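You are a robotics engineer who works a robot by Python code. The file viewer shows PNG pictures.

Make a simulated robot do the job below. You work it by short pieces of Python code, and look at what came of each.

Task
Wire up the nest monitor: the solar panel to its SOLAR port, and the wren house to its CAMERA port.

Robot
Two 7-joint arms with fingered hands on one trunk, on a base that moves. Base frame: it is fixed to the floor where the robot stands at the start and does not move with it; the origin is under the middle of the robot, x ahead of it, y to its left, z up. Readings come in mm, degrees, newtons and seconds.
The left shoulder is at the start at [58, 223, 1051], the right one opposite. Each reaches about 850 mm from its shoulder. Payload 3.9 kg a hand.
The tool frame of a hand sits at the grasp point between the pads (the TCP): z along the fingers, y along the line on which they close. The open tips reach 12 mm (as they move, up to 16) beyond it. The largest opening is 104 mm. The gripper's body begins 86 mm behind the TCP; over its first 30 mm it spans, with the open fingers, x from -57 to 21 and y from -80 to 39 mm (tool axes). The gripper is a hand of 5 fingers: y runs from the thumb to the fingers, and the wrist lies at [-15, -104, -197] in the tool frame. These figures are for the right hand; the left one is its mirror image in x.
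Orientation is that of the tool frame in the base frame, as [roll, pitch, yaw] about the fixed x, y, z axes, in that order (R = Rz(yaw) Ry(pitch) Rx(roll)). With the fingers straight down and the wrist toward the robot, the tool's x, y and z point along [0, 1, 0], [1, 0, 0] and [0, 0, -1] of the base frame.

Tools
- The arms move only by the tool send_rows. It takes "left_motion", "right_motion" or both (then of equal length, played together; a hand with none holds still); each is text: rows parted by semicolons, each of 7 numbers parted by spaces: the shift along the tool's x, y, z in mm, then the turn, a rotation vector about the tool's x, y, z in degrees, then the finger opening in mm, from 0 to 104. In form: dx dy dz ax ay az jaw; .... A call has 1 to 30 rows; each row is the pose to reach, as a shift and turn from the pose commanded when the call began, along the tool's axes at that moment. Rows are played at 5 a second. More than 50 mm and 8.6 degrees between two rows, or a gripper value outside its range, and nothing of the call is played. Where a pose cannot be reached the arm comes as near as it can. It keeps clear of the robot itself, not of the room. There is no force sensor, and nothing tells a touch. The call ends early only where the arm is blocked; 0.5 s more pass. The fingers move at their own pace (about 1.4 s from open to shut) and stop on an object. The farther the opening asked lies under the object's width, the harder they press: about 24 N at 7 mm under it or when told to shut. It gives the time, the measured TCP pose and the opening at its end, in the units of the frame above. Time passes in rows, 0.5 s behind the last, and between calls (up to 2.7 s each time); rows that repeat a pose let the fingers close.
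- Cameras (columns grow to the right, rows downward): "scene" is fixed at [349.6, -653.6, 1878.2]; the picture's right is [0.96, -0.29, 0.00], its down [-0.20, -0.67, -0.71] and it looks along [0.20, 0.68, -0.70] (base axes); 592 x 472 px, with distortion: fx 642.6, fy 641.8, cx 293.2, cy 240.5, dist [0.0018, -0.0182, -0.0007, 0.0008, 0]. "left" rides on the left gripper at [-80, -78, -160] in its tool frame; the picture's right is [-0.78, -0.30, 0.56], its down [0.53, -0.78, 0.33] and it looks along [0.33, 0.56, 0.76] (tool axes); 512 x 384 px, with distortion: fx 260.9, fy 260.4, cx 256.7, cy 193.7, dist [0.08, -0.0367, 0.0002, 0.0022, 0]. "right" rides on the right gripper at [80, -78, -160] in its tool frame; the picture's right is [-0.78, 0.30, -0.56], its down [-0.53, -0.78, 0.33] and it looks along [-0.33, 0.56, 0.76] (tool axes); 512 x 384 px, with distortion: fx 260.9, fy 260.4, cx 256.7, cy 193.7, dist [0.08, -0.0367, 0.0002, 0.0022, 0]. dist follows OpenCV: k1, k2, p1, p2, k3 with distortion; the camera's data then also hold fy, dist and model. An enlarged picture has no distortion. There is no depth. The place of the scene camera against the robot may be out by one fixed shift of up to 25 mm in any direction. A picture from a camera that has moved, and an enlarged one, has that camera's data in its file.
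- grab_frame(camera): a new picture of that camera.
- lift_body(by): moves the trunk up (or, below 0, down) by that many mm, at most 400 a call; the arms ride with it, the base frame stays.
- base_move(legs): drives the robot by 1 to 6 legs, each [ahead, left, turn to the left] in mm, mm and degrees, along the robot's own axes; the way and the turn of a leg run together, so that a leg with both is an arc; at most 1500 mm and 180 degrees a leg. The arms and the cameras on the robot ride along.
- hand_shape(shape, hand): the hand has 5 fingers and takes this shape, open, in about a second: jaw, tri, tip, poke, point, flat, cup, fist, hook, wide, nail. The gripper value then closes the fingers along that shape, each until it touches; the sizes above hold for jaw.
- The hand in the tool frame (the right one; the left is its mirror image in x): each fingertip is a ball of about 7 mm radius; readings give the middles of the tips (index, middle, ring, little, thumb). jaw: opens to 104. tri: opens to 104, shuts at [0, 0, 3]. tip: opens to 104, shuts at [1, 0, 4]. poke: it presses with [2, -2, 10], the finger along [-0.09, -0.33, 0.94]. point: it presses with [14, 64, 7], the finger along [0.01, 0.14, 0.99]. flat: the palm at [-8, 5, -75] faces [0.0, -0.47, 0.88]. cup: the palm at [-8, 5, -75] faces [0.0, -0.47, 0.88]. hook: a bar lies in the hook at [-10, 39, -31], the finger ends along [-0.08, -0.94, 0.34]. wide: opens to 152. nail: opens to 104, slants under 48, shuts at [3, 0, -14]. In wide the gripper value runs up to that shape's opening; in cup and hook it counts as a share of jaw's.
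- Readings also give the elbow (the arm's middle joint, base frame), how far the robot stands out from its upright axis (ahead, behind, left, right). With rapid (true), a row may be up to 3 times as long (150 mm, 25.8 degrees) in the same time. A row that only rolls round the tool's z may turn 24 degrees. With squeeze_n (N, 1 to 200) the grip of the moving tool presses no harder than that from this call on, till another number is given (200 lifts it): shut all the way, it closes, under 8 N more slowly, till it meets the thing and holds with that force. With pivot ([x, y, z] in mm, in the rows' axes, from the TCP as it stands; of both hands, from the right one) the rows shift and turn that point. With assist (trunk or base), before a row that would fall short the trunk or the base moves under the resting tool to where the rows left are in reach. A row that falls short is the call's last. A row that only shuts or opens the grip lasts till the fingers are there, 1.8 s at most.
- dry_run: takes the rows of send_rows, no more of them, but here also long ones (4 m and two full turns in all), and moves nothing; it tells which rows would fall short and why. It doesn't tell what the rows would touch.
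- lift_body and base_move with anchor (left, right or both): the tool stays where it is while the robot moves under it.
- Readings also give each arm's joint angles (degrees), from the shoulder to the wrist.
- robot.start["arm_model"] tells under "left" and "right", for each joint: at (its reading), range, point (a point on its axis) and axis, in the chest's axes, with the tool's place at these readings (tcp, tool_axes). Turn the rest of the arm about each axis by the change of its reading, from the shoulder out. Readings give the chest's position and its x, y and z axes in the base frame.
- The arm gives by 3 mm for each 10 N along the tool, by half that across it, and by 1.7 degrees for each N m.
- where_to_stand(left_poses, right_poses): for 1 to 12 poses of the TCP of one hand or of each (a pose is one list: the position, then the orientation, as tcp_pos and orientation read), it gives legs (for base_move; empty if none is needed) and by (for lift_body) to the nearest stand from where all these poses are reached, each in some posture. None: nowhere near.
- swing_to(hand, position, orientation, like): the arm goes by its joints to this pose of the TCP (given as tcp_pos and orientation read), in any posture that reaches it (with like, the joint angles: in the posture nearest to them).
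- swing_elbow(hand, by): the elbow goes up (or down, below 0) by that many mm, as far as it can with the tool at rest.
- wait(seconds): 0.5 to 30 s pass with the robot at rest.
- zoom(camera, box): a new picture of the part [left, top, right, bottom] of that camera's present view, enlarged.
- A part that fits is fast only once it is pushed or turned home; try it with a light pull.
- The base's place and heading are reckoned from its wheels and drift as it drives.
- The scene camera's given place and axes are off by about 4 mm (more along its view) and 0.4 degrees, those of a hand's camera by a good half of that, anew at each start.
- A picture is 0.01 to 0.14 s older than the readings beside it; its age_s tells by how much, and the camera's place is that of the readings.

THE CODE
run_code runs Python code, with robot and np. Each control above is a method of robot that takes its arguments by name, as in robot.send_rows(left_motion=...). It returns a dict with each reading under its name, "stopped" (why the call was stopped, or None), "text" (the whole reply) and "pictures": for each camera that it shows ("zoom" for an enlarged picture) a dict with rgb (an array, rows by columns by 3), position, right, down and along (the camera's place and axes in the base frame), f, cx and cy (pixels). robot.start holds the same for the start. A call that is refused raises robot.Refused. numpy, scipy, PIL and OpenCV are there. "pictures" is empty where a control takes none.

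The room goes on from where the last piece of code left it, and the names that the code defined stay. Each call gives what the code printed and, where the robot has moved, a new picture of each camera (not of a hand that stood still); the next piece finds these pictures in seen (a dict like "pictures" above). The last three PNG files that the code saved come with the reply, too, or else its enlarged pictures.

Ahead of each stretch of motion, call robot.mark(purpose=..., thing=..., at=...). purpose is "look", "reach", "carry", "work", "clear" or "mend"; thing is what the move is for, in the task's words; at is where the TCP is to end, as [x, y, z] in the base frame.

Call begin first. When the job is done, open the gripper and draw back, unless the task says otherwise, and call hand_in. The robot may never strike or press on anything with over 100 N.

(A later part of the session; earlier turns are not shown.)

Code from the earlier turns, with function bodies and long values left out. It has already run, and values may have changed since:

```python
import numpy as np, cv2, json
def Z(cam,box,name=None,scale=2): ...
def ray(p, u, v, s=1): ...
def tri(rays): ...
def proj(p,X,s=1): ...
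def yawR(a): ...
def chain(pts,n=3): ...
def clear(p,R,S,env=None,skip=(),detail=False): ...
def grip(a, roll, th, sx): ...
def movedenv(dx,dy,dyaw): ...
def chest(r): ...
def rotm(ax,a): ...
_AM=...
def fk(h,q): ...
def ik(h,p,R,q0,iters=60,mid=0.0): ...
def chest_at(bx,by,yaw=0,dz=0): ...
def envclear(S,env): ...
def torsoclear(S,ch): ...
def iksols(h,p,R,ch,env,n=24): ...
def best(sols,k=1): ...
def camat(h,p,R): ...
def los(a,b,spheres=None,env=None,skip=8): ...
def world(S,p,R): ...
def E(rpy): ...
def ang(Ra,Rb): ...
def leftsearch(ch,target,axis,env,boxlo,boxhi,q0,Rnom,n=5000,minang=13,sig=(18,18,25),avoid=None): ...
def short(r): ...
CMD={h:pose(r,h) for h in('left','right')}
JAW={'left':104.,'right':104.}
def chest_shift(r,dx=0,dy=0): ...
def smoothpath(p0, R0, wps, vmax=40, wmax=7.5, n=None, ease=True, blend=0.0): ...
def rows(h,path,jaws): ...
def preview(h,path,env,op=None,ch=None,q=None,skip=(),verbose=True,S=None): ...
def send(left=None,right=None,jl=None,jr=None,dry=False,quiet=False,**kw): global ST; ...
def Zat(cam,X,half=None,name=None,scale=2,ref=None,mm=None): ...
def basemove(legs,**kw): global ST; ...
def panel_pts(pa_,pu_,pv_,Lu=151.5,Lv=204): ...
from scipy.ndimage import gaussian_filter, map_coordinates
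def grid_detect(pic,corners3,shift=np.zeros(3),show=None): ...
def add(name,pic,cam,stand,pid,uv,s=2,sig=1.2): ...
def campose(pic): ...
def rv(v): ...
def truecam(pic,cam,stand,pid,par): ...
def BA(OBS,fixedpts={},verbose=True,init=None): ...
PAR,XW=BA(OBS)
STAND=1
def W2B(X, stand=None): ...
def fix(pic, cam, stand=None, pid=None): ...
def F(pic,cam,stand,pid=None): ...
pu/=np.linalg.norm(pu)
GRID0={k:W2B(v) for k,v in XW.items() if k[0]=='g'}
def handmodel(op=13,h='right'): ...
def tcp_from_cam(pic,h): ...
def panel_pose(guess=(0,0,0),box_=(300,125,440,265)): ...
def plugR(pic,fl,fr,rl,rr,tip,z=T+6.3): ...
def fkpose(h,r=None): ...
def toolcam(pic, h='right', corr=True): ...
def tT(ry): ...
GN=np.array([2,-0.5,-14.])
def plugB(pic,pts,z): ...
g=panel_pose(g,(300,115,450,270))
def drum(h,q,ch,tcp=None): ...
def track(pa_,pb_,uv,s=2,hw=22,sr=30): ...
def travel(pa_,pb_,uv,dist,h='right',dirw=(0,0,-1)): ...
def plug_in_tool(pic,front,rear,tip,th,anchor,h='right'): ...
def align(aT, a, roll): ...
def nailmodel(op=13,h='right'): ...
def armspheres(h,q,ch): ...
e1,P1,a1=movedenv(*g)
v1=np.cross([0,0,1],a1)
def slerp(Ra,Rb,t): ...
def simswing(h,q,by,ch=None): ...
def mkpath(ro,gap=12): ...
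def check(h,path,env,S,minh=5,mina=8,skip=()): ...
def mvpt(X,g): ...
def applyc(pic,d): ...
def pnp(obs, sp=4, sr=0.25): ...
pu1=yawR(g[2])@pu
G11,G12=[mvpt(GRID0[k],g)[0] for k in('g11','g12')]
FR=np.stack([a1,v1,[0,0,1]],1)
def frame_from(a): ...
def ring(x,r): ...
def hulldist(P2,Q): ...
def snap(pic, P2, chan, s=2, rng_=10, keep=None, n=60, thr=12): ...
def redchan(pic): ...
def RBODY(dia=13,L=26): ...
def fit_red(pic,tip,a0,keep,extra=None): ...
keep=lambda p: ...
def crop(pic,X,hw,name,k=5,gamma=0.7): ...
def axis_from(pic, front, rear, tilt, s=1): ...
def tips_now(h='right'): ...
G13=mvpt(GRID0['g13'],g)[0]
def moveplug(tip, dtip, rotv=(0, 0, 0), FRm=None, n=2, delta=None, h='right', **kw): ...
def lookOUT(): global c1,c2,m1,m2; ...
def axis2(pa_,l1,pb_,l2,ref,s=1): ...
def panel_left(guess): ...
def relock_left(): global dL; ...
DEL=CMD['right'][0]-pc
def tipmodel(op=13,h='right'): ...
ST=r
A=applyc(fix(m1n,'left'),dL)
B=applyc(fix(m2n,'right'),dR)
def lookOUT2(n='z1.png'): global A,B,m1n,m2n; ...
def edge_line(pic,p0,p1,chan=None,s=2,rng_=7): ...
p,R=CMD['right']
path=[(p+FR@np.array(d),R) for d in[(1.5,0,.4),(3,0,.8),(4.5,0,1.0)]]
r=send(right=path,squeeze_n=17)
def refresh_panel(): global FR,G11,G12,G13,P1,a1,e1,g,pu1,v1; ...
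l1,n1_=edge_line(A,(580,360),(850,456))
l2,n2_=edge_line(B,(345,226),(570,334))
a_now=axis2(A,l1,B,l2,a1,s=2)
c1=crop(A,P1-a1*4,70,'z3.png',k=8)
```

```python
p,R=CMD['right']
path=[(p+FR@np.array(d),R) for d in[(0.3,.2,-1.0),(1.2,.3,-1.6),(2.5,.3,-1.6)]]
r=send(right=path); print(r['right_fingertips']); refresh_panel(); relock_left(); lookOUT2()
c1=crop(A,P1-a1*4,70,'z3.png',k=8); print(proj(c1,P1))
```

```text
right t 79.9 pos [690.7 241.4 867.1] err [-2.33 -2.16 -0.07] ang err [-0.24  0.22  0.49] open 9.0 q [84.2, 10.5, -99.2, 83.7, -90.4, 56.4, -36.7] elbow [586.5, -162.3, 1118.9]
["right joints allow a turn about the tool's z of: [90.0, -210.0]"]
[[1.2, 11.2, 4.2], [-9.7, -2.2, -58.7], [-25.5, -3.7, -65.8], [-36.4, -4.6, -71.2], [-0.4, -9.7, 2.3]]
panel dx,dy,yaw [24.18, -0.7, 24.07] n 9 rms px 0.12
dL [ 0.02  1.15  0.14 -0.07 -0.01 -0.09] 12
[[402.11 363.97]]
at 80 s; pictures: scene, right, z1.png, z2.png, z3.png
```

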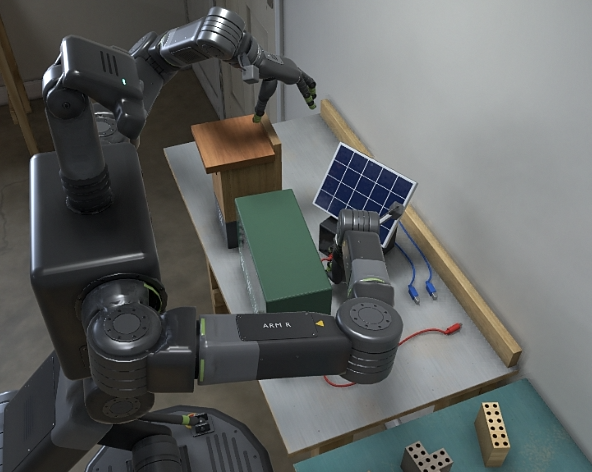

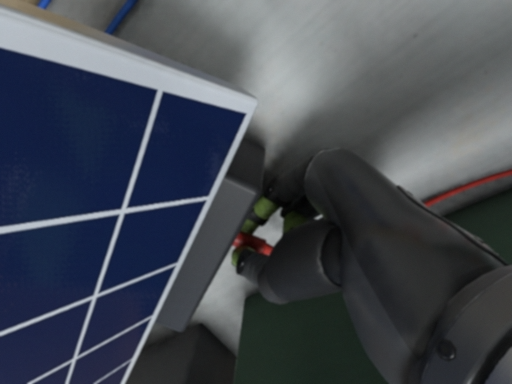

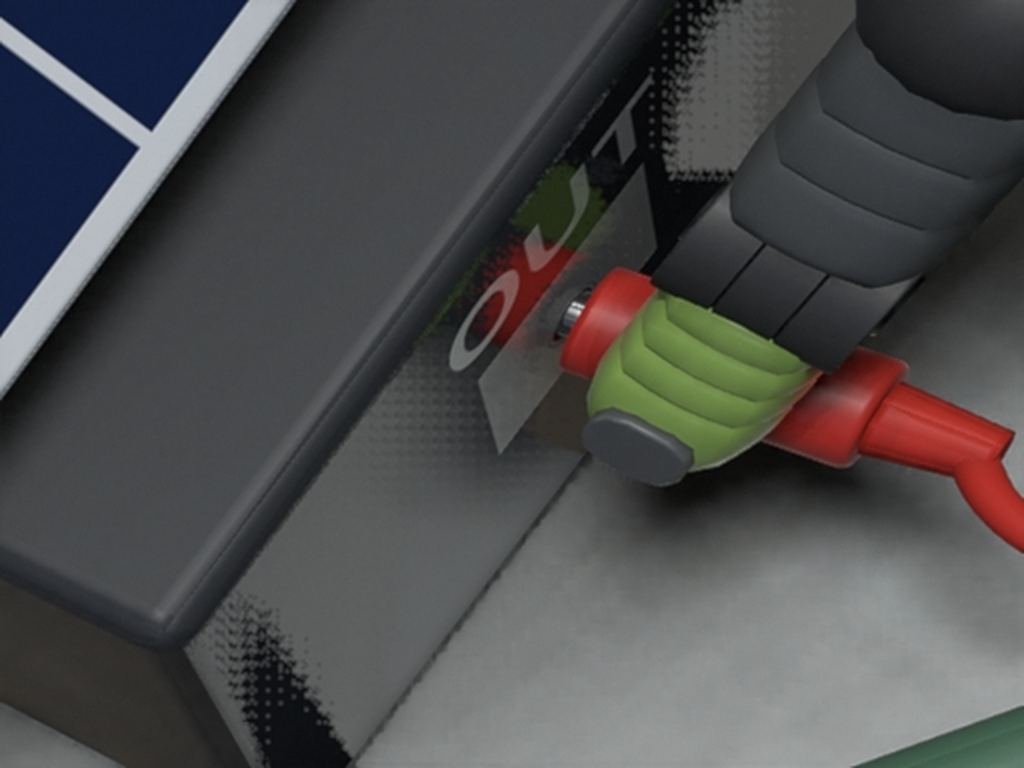

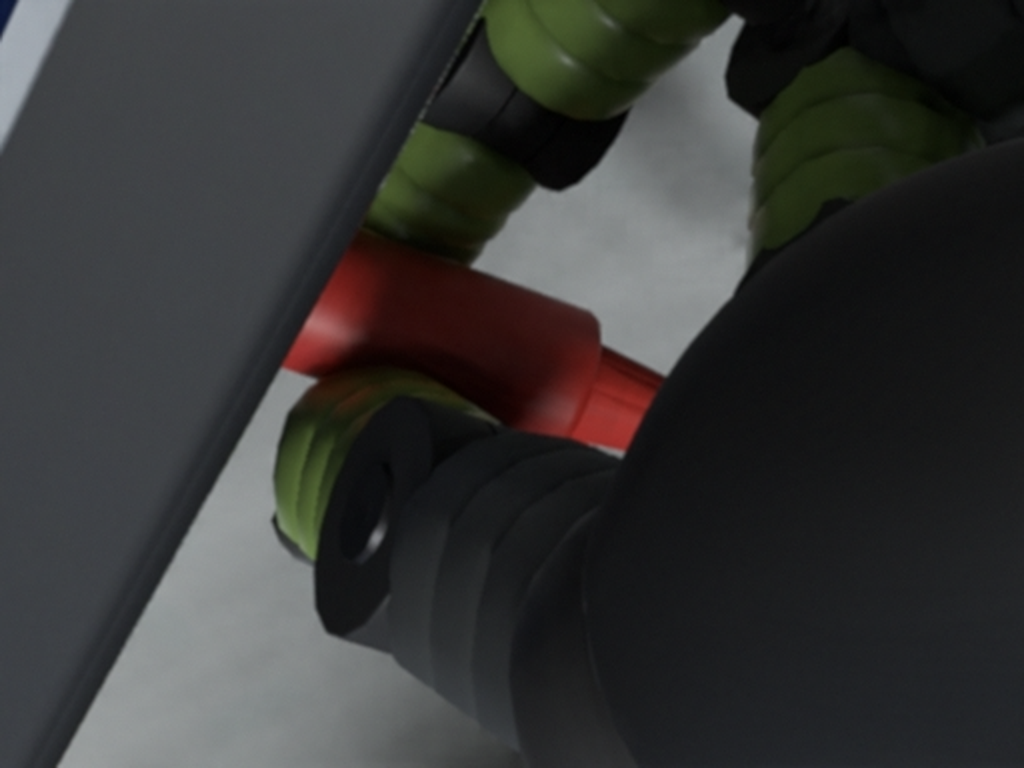

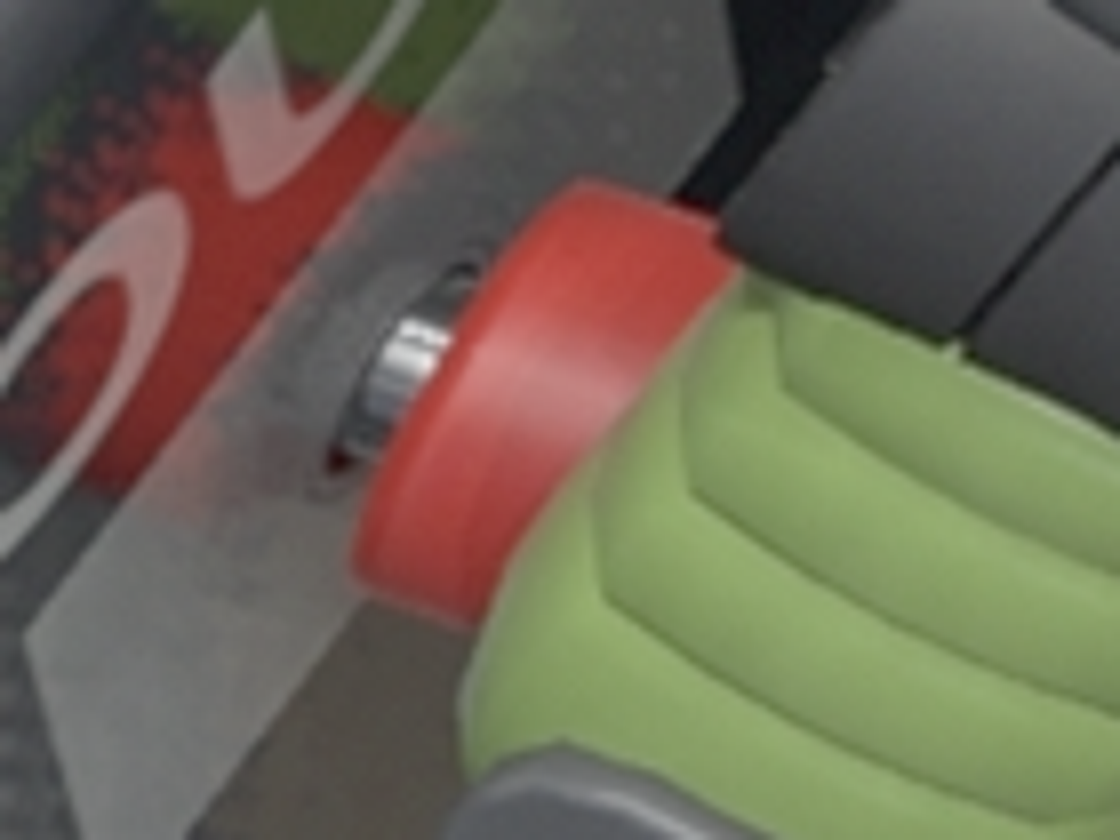

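```python
p,R=CMD['right']; pPush=p.copy()
path=[(p+FR@np.array(d),R) for d in[(-2.5,0,.3),(-5,0,.5),(-7,0,.5)]]
r=send(right=path,squeeze_n=14); print(r['right_fingertips']); refresh_panel(); relock_left(); lookOUT2()
c1=crop(A,P1-a1*4,70,'z3.png',k=8); print(proj(c1,P1))
```

```text
right t 81.0 pos [688.2 240.4 866.1] err [ 1.23  0.36 -1.57] ang err [-0.12  0.15  0.3 ] open 9.5 q [84.4, 11.2, -99.5, 85.2, -91.1, 56.1, -35.5] elbow [588.7, -164.3, 1118.2]
["right joints allow a turn about the tool's z of: [110.0, -220.0]"]
[[5.5, 10.9, 3.8], [-9.7, -2.2, -58.7], [-25.5, -3.7, -65.8], [-36.4, -4.6, -71.2], [3.9, -9.8, 1.1]]
panel dx,dy,yaw [24.13, -0.75, 23.97] n 8 rms px 0.05
dL [ 0.7   0.78 -0.49 -0.03  0.09  0.04] 12
[[398.59 362.78]]
at 81 s; pictures: scene, z1.png, z2.png, z3.png
```

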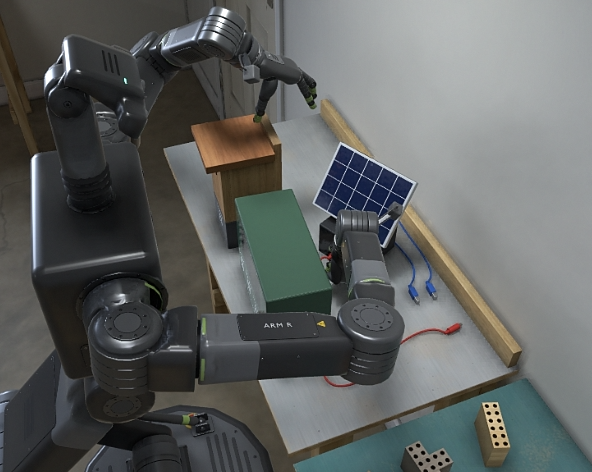

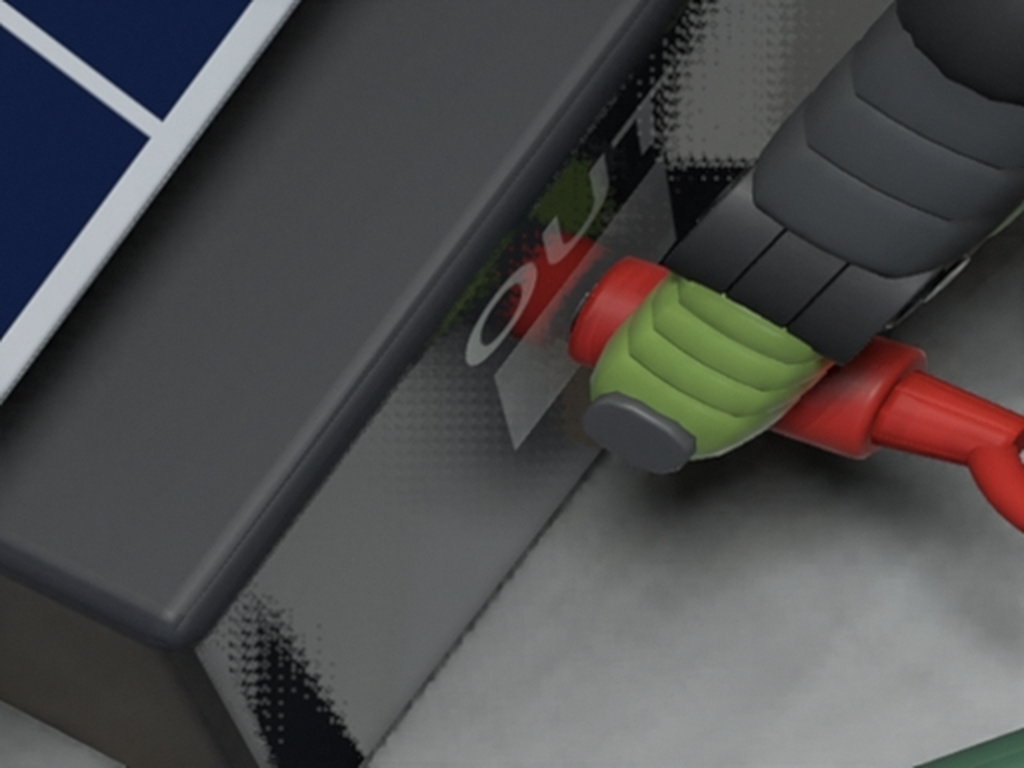

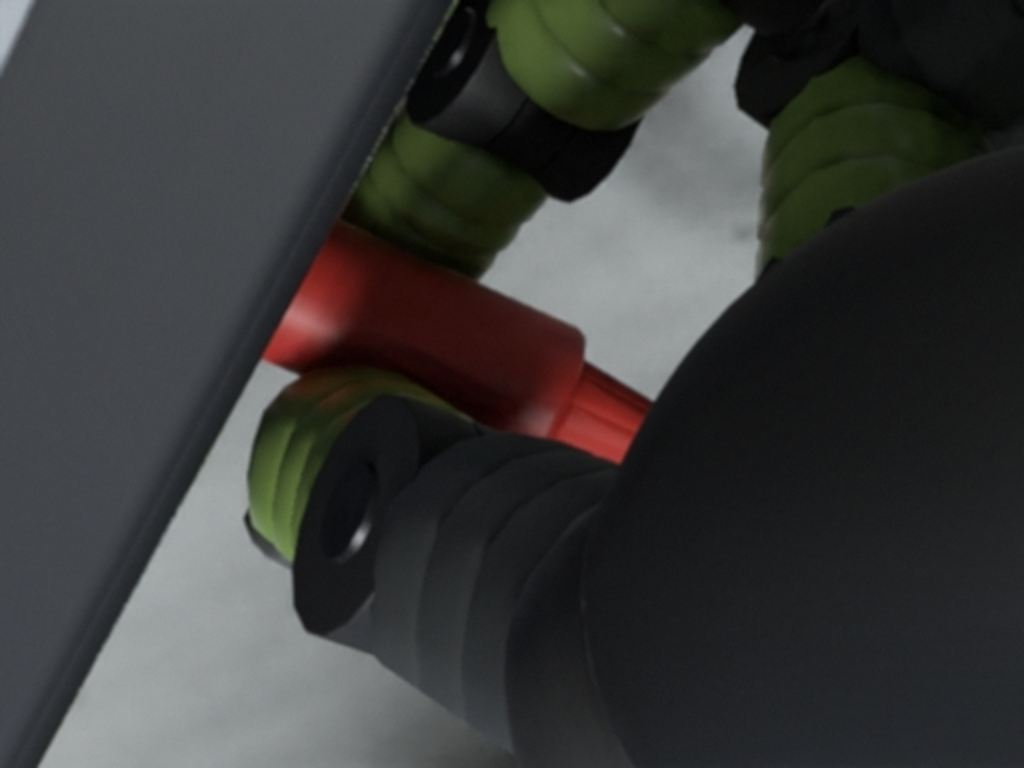

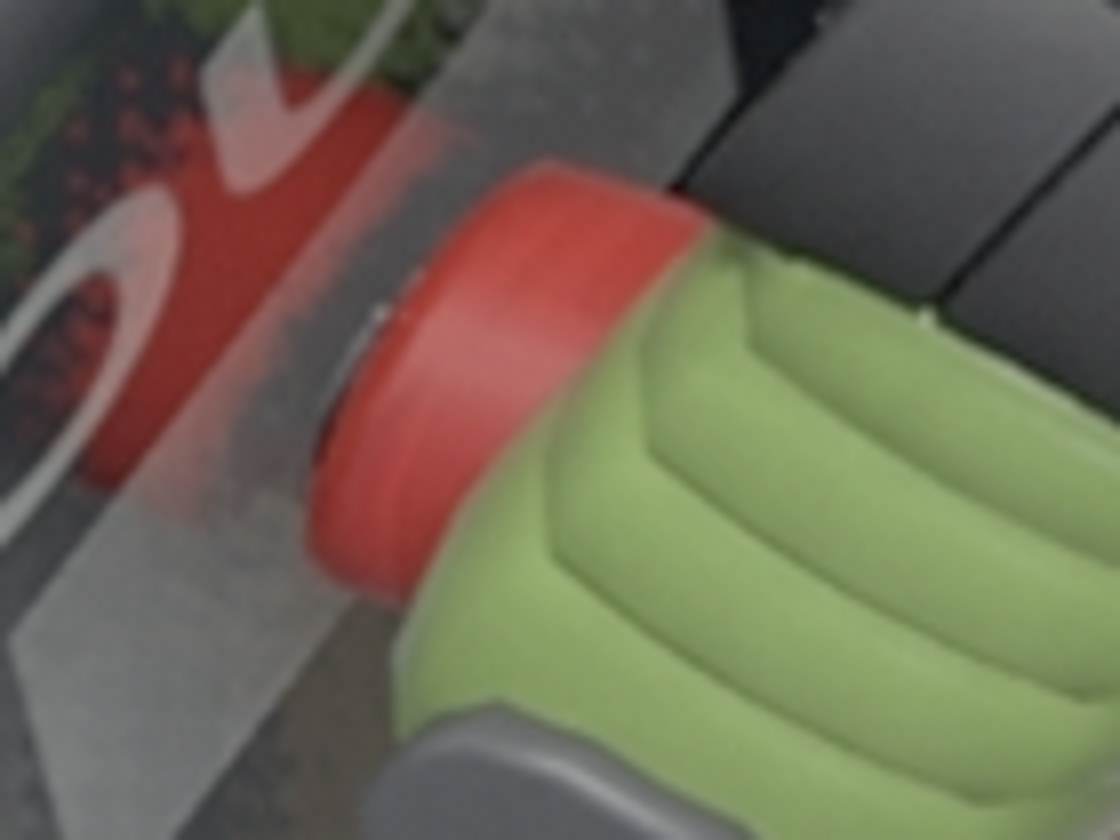

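```python
robot.mark(purpose='clear',thing='red plug in the solar panel OUT port',at=[790,70,930])
p,R=CMD['right']; p1=p+a1*1.5
r=send(right=[(p1,R)]*2,jr=30); print(r['right_fingertips'])
R2g=np.array([862,10,826.5]); Rg2=grip(yawR(18)[:,0],0,12,1)
mid=np.array([815,30,905.])
path=smoothpath(p1,R,[(p1-R[:,2]*30-a1*8+[0,0,3],R),(p1-v1*95-a1*6+[0,0,30],R),(mid,slerp(R,Rg2,0.8))],vmax=30,wmax=7,blend=0.8)
ok=check('right',[(a-DEL,b) for a,b in path],e1,tipmodel(30),minh=3,mina=5); print(clear(mid,slerp(R,Rg2,0.8),tipmodel(104),e1))
if ok and r['right_opening']>15:
    r=send(right=path,jr=30)
    m1n=Zat('left',P1-a1*22,43,'z1.png'); s1=Z('scene',[290,215,470,360],'z2.png'); k1=Zat('right',R2g,60,'z3.png')
```

```text
right t 81.9 pos [687.9 238.6 869. ] err [-0.37 -2.19  1.33] ang err [-0.15 -0.07  0.19] open 19.7 q [84.4, 11.2, -99.4, 85.1, -91.0, 56.2, -35.6] elbow [585.9, -164.8, 1119.4]
["right joints allow a turn about the tool's z of: [100.0, -220.0]"]
[[5.2, 15.6, 4.2], [-8.7, -1.4, -56.9], [-24.6, -4.9, -65.1], [-37.2, -6.2, -70.2], [4.4, -15.6, 3.0]]
check right True n 12 ik True hand (16.7, 'sbase', [1.0, 21.0, 4.0], 0) arm (33.5, 'monitor', 0) margin 33 torso 155.1 q_end [ 101.   13. -114.   79. -102.   82.  -37.] elbow [ 587. -174. 1211.]
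(63.0, 'table', [0.0, 59.0, 3.0])
right t 85.0 pos [815.2  29.2 907.7] err [ 0.2 -0.8  2.7] ang err [ 0.01 -0.11  0.29] open 32.0 q [101.7, 12.7, -113.7, 78.5, -102.2, 82.4, -37.3] elbow [586.8, -174.3, 1212.6]
["right joints allow a turn about the tool's z of: [80.0, -170.0]"]
at 85 s; pictures: scene, right, z1.png, z2.png, z3.png
```

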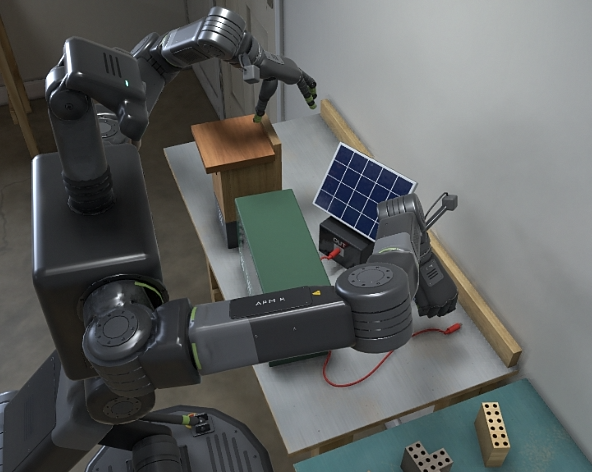

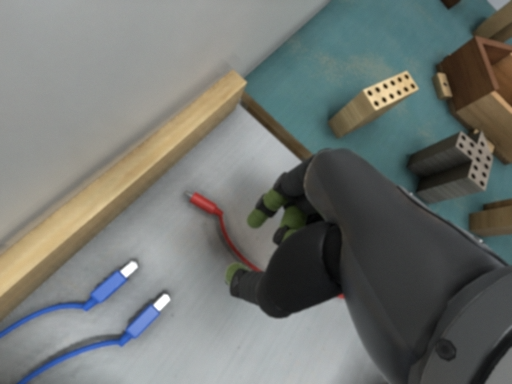

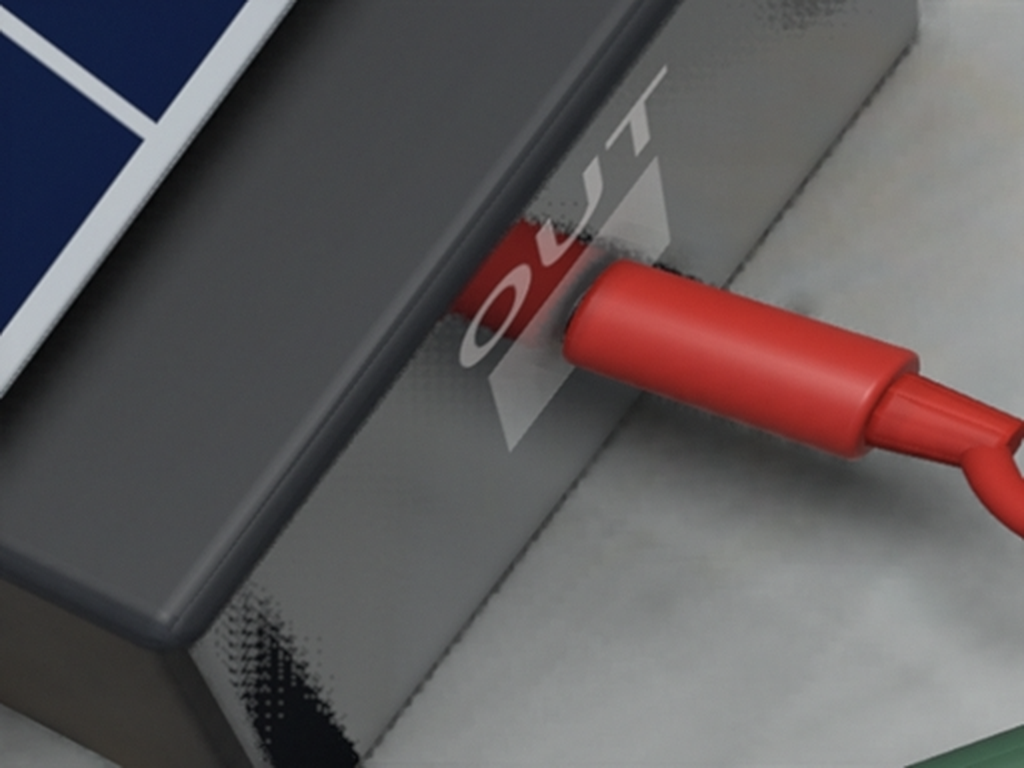

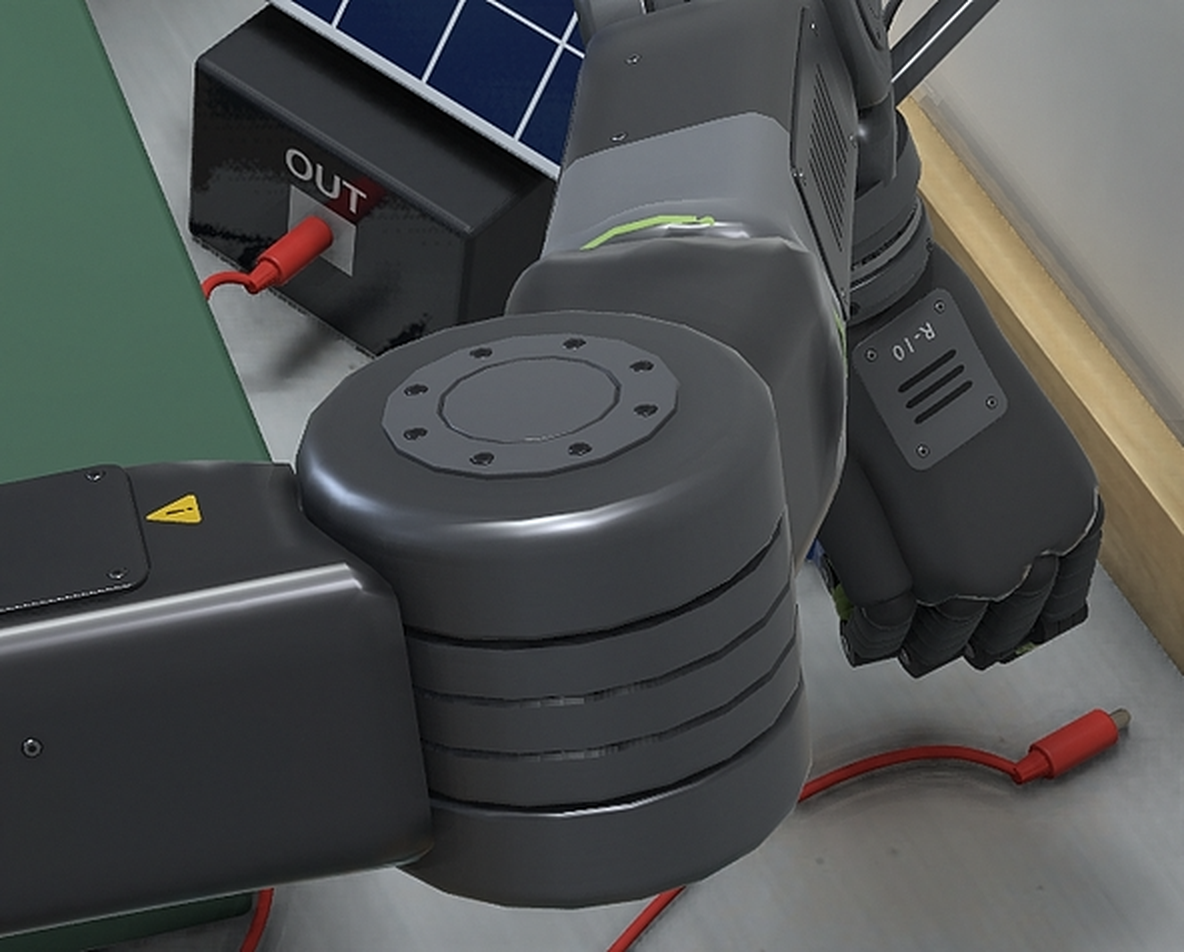

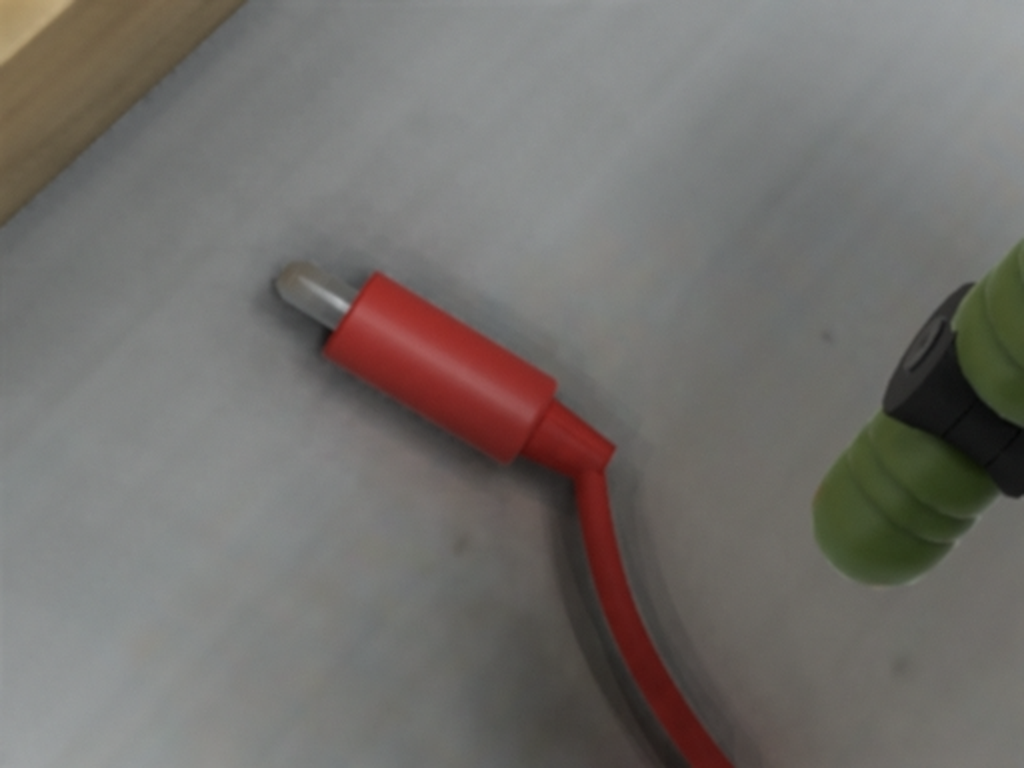

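```python
import inspect, time
print(CMD,JAW,PAR,STAND)
print(e1.keys())
print(XW)
s=Z('scene',[0,0,592,472],'a_scene.png')
r_=Z('right',[0,0,512,384],'a_right.png')
l_=Z('left',[0,0,512,384],'a_left.png')
```

```text
{'left': (array([ 629.2,  410.2, 1133.3]), array([[-0.09,  0.99,  0.06],
       [ 0.99,  0.08,  0.09],
       [ 0.08,  0.07, -0.99]])), 'right': (array([815.,  30., 905.]), array([[ 0.94,  0.33,  0.12],
       [ 0.29, -0.92,  0.25],
       [ 0.2 , -0.2 , -0.96]]))} {'left': 104.0, 'right': 30} {'scene': array([-19.4 ,  -5.21,  -7.64,  -0.4 ,  -0.17,   0.03]), 'left': array([ 0.07, -1.78,  1.17,  0.11,  0.13,  0.07]), 'right': array([-0.32,  0.09, -1.67, -0.08,  0.06, -0.02]), 'L0': array([ 0.17, -0.17, -0.53, -0.03, -0.01, -0.  ]), 'L2': array([ 0.  , -0.12,  0.58, -0.01,  0.01, -0.02]), 'st1': array([-2.68, -2.71,  0.04]), 'R1': array([-0.11, -0.18, -0.39, -0.04,  0.07,  0.  ]), 'R2': array([-0.02,  0.1 ,  0.33, -0.  , -0.03,  0.01]), 'R0': array([-0.01,  0.21,  0.06,  0.03, -0.  ,  0.04]), 'L1': array([-0.01,  0.17, -0.05,  0.03,  0.01, -0.  ])} 1
dict_keys(['monitor', 'sbase', 'panel', 'wren', 'roof', 'table', 'rail', 'wall', 'teal', 'bricks'])
{'B1boot': array([822.25, 139.2 , 828.83]), 'B2boot': array([861.93, 138.53, 829.18]), 'OUT': array([665.85, 274.61, 866.98]), 'OUTbr': array([667.67, 260.83, 855.44]), 'OUTtl': array([664.89, 288.63, 878.37]), 'R1boot': array([828.52,  41.94, 827.26]), 'R1tip': array([872.49,  54.79, 825.86]), 'R2boot': array([839.44,   5.01, 826.72]), 'R2tip': array([883.24,  17.61, 826.2 ]), 'SOL': array([486.28, 200.85, 866.81]), 'WREN': array([473.44, 419.91, 866.46]), 'Wc': array([474.92, 360.1 , 907.65]), 'g11': array([715.13, 222.51, 959.74]), 'g12': array([711.08, 260.25, 959.86]), 'g13': array([707.04, 297.95, 959.99]),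 'g14': array([702.98, 335.66, 960.16]), 'g21': array([735.32, 224.59, 988.6 ]), 'g22': array([731.27, 262.32, 988.73]), 'g23': array([727.23, 300.04, 988.84]), 'g24': array([723.16, 337.78, 988.96]), 'g31': array([ 755.44,  226.69, 1017.36]), 'g32': array([ 751.38,  264.43, 1017.41]), 'g33': array([ 747.31,  302.12, 1017.58]), 'g34': array([ 743.29,  339.91, 1017.66]), 'spotA': array([845.5 ,  21.83, 820.31]), 'spotB': array([805.81, 100.39, 820.73]), 'spotC': array([795.01,  -7.79, 820.79]), 'spotD': array([772.13,  -4.55, 820.74]), 'spotE': array([831.92, -32.13, 820.44])}
at 85 s; pictures: a_scene.png, a_right.png, a_left.png
```

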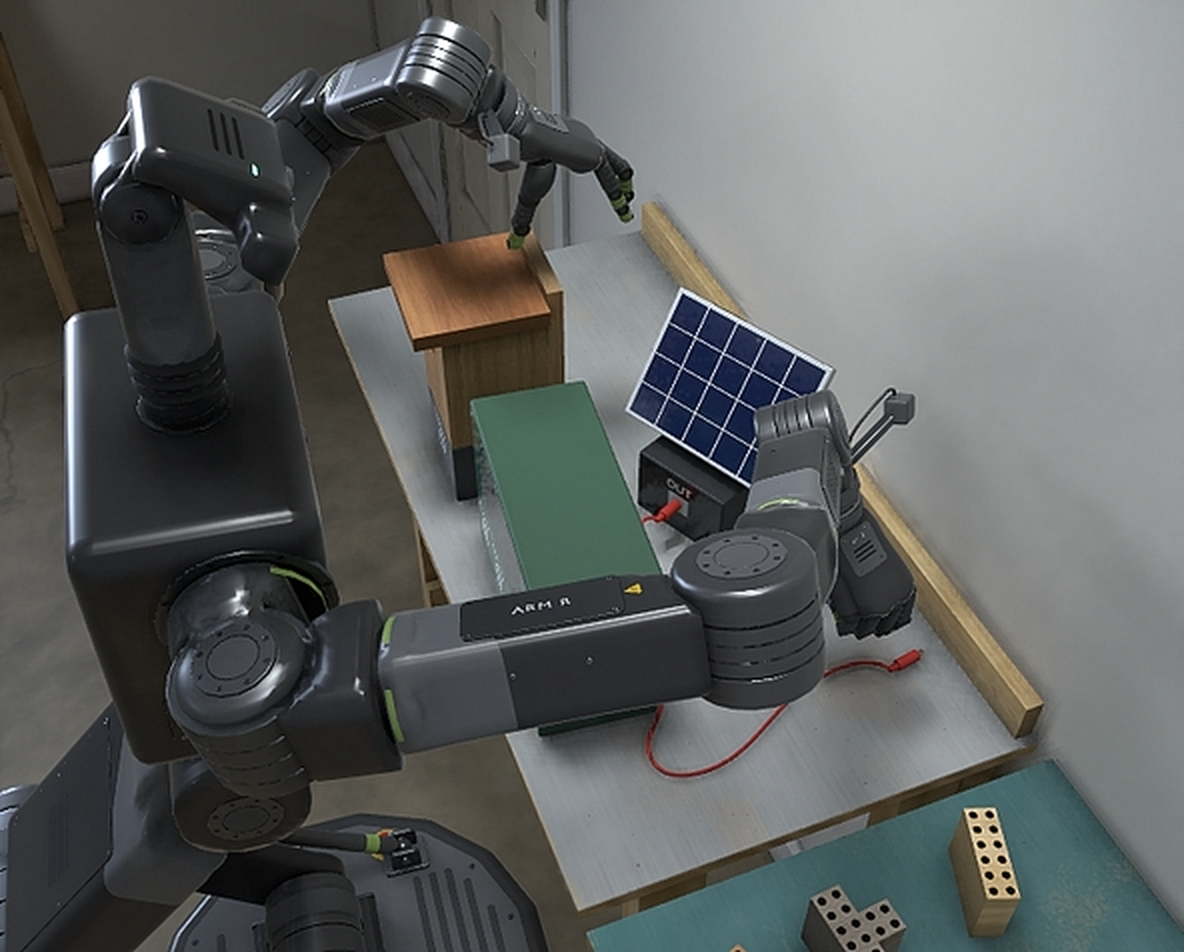

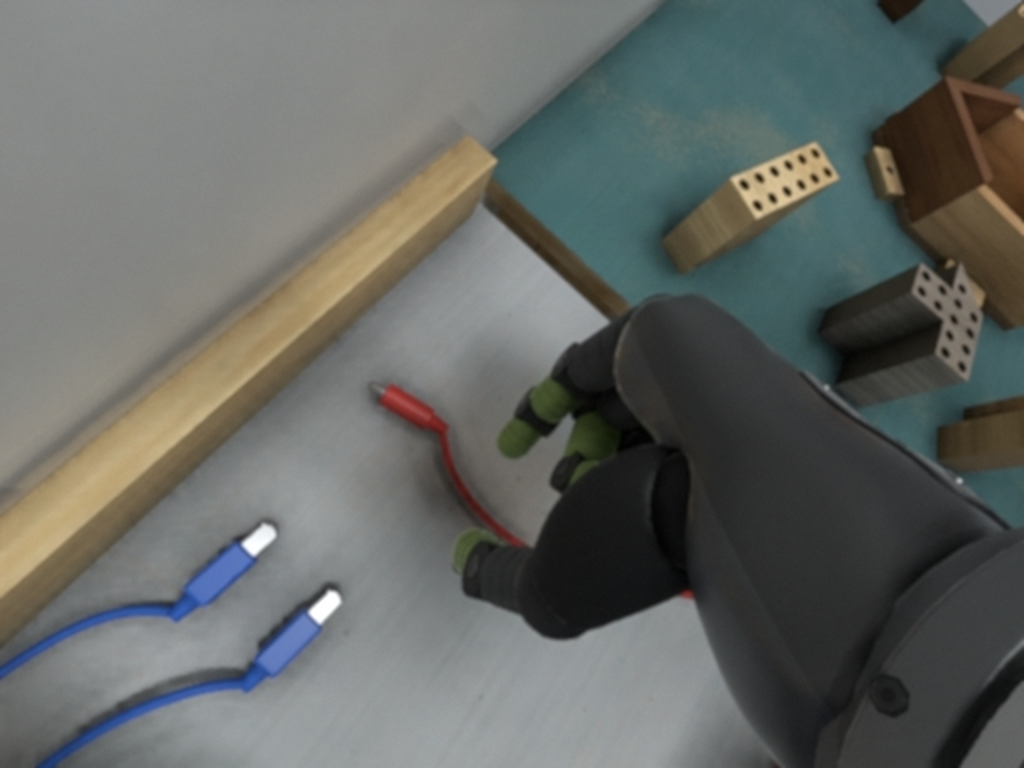

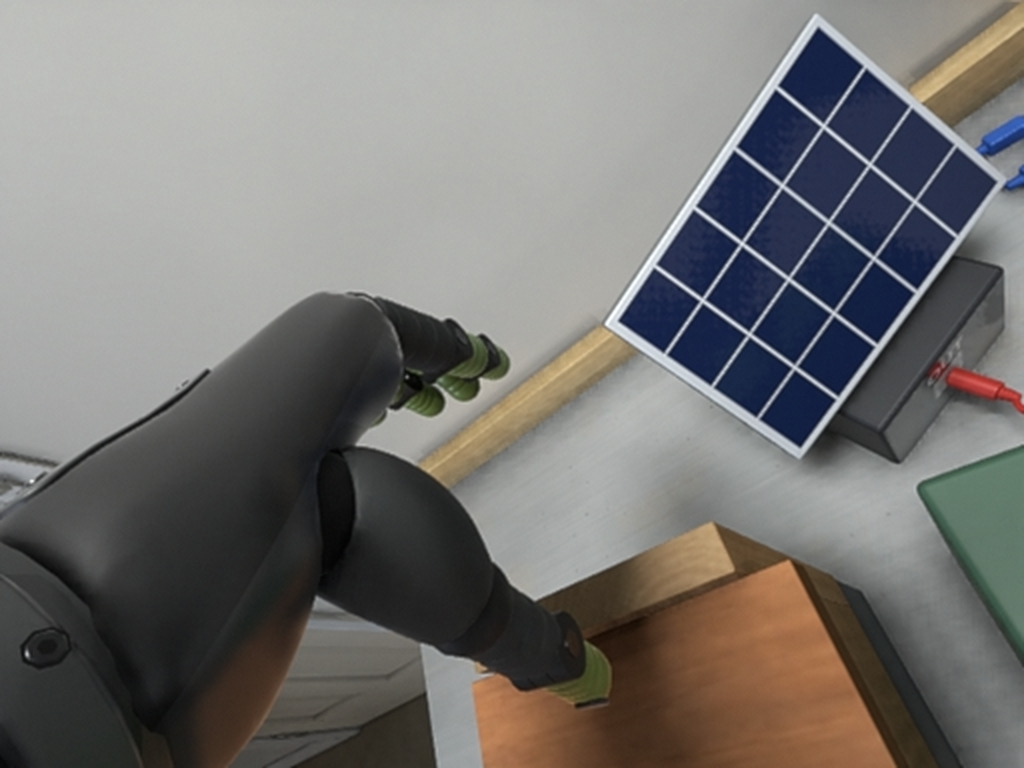

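```python
k1=Zat('right',np.array([865,14,826.]),half=43,name='k1.png')
s1=Zat('scene',np.array([865,14,826.]),half=49,name='s1.png')
```

```text
at 85 s; pictures: k1.png, s1.png
```

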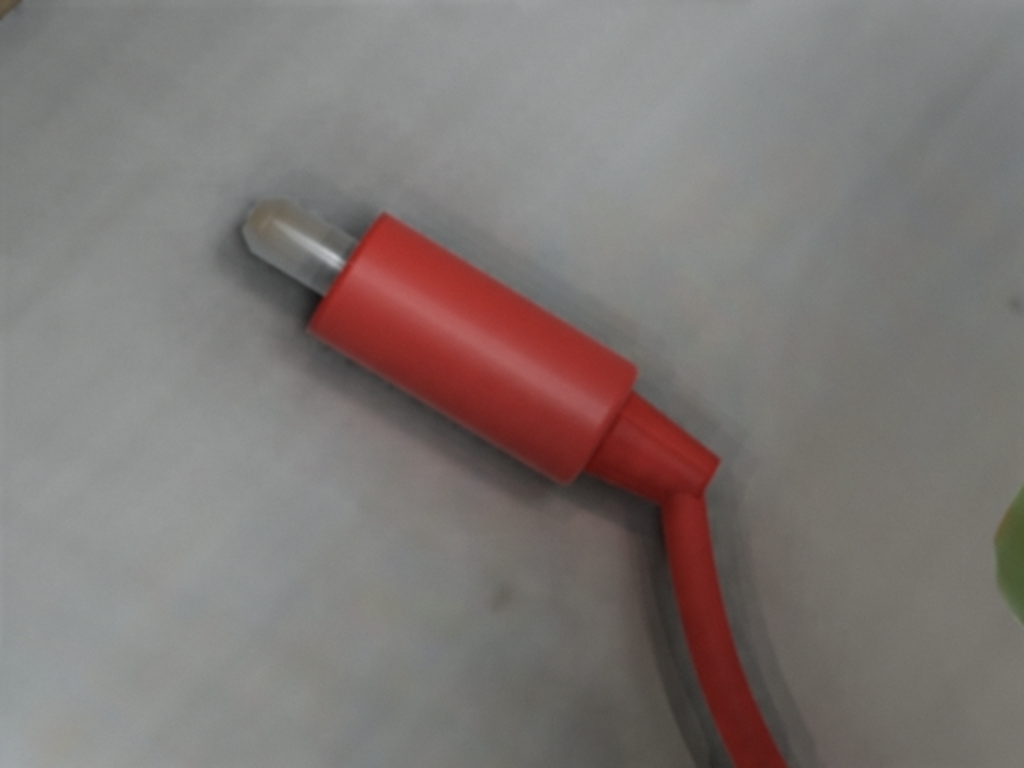

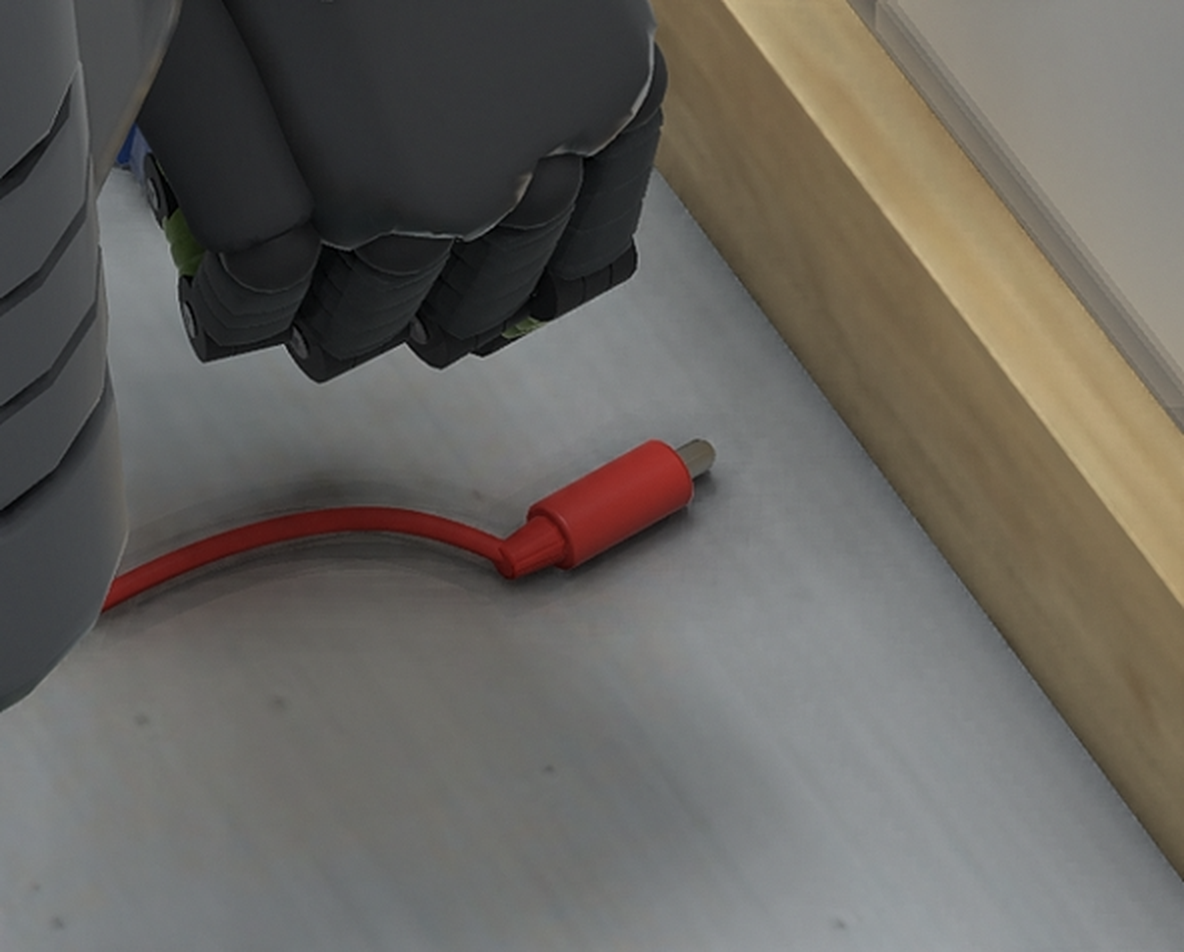

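```python
kf=fix(k1,'right')
f2,b2=plugR(kf,(385,212),(308,329),(639,372),(566,486),(252,216))
s1f=fix(Z('scene',[int(v) for v in (400,290,498,368)],'s1.png'),'scene')
print(proj(s1f,np.array([f2,b2]),2))
aR2=(f2-b2); aR2[2]=0; aR2/=np.linalg.norm(aR2)
print(tcp_from_cam(k1,'right')[0],CMD['right'][0],ST['right_tcp_pos'])
for th in (9,12,16,20):
  for roll in (-1.5,):
    Rg=grip(aR2,roll,th,1); pin=f2-aR2*15; pg=pin-Rg@GN
    print(th,pg,clear(pg,Rg,nailmodel(21),e1,detail=True))
    q,ok=ik('right',chest(ST)[1].T@(pg-chest(ST)[0]),chest(ST)[1].T@Rg,ST['right_joint angles']); print(q.round(),ok)
print(_AM['right']['rg'])
print(nailmodel(13).round())
```

```text
front [881.05  18.02 826.8 ] rear [856.15  11.63 826.8 ] len 25.7 dia 12.4 12.1 yaw 14.4 pin 9.1
[[717.87 420.38]
 [600.03 483.87]]
[816.86  29.95 906.29] [815.  30. 905.] [815.2, 29.2, 907.7]
9 [866.94  13.5  812.68] {'monitor': (139.0, [-15.0, -104.0, -197.0]), 'sbase': (97.7, [-15.0, -104.0, -197.0]), 'panel': (38.4, [-15.0, -104.0, -197.0]), 'wren': (269.1, [-15.0, -104.0, -197.0]), 'roof': (275.2, [-15.0, -104.0, -197.0]), 'table': (-1.2, [2.0, 17.0, -13.0]), 'rail': (34.3, [3.0, 44.0, -36.0]), 'wall': (13.1, [83.0, -86.0, -168.0]), 'teal': (103.9, [3.0, 44.0, -36.0]), 'bricks': (133.2, [-28.0, 28.0, -78.0])}
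[  87.   -4. -122.   45. -107.   82.  -45.] True
12 [867.66  13.69 812.71] {'monitor': (130.1, [-15.0, -104.0, -197.0]), 'sbase': (94.2, [-15.0, -104.0, -197.0]), 'panel': (40.1, [-15.0, -104.0, -197.0]), 'wren': (266.0, [-15.0, -104.0, -197.0]), 'roof': (272.0, [-15.0, -104.0, -197.0]), 'table': (-1.2, [2.0, 17.0, -13.0]), 'rail': (35.4, [3.0, 44.0, -36.0]), 'wall': (21.7, [83.0, -86.0, -168.0]), 'teal': (103.7, [3.0, 44.0, -36.0]), 'bricks': (132.4, [-28.0, 28.0, -78.0])}
[  88.   -3. -122.   49. -109.   81.  -40.] True
16 [868.61  13.93 812.81] {'monitor': (118.5, [-15.0, -104.0, -197.0]), 'sbase': (89.4, [-15.0, -104.0, -197.0]), 'panel': (42.5, [-15.0, -104.0, -197.0]), 'wren': (262.3, [-15.0, -104.0, -197.0]), 'roof': (268.3, [-15.0, -104.0, -197.0]), 'table': (-1.2, [2.0, 17.0, -13.0]), 'rail': (36.9, [3.0, 44.0, -36.0]), 'wall': (33.4, [83.0, -86.0, -168.0]), 'teal': (103.3, [3.0, 44.0, -36.0]), 'bricks': (131.3, [-28.0, 28.0, -78.0])}
[  89.   -1. -123.   54. -112.   79.  -34.] True
20 [869.55  14.18 812.98] {'monitor': (107.2, [-15.0, -104.0, -197.0]), 'sbase': (85.2, [-15.0, -104.0, -197.0]), 'panel': (45.1, [-15.0, -104.0, -197.0]), 'wren': (259.2, [-15.0, -104.0, -197.0]), 'roof': (265.5, [-15.0, -104.0, -197.0]), 'table': (-1.2, [2.0, 17.0, -13.0]), 'rail': (37.4, [2.0, 29.0, -17.0]), 'wall': (45.2, [83.0, -86.0, -168.0]), 'teal': (103.0, [3.0, 44.0, -36.0]), 'bricks': (130.5, [-28.0, 28.0, -78.0])}
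[  89.    0. -124.   58. -115.   78.  -28.] True
[[ -66.  170.]
 [ -23.  147.]
 [-147.  147.]
 [   2.  144.]
 [-164.  164.]
 [-115.  115.]
 [-172.  172.]]
[[   9.   28.  -78.   12.]
 [   7.   32.  -64.   11.]
 [   5.   37.  -50.   11.]
 [   3.   41.  -36.   10.]
 [   3.   36.  -30.    9.]
 [   2.   30.  -23.    9.]
 [   2.   25.  -17.    8.]
 [   2.   21.  -16.    8.]
 [   2.   17.  -14.    7.]
 [   2.   13.  -13.    7.]
 [   2.  -28.  -88.   17.]
 [   2.  -31.  -81.   17.]
 [   2.  -35.  -73.   16.]
 [   2.  -38.  -66.   16.]
 [   2.  -39.  -61.   14.]
 [   2.  -40.  -55.   13.]
 [   2.  -41.  -50.   11.]
 [   2.  -41.  -40.   10.]
 [   2.  -40.  -31.   10.]
 [   2.  -40.  -21.   10.]
 [   2.  -31.  -19.    9.]
 [   2.  -23.  -17.    8.]
 [   2.  -14.  -15.    8.]
 [  -9.   30.  -78.   11.]
 [ -10.   30.  -62.   10.]
 [ -11.   29.  -45.   10.]
 [ -12.   29.  -29.   10.]
 [ -11.   20.  -30.    9.]
 [ -10.   10.  -30.    9.]
 [  -9.    1.  -31.    8.]
 [  -9.   -0.  -37.    8.]
 [  -9.   -2.  -42.    8.]
 [  -9.   -3.  -48.    7.]
 [ -28.   28.  -78.   11.]
 [ -28.   26.  -63.   10.]
 [ -29.   25.  -47.   10.]
 [ -29.   23.  -32.   10.]
 [ -28.   14.  -34.    9.]
 [ -27.    6.  -36.    9.]
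 [ -26.   -3.  -38.    8.]
 [ -26.   -4.  -44.    8.]
 [ -25.   -6.  -50.    8.]
 [ -25.   -7.  -56.    7.]
 [ -46.   18.  -74.   12.]
 [ -46.   17.  -60.   11.]
 [ -45.   16.  -47.   10.]
 [ -45.   15.  -33.    9.]
 [ -43.    8.  -36.    9.]
 [ -42.    1.  -39.    8.]
 [ -40.   -6.  -42.    8.]
 [ -39.   -7.  -49.    8.]
 [ -37.   -7.  -55.    7.]
 [ -36.   -8.  -62.    7.]
 [   9.   22.  -88.   15.]
 [   8.    6.  -96.   16.]
 [   6.   -9. -103.   18.]
 [   5.  -24. -110.   19.]
 [   4.  -40. -118.   20.]
 [ -44.   14.  -78.   14.]
 [ -43.    2.  -86.   15.]
 [ -42.  -11.  -93.   16.]
 [ -41.  -24. -100.   17.]
 [ -40.  -36. -108.   18.]
 [ -16.   22.  -88.   16.]
 [ -16.    3.  -98.   19.]
 [ -16.  -16. -108.   21.]
 [ -16.  -35. -118.   24.]
 [ -15.  -58. -136.   37.]
 [ -15.  -72. -154.   40.]
 [ -15. -104. -197.   49.]
 [  20.  -72. -156.   10.]
 [  36.  -76. -159.   10.]
 [  52.  -80. -163.   10.]
 [  68.  -84. -166.   10.]
 [  83.  -86. -168.   22.]]
at 85 s; pictures: s1.png
```

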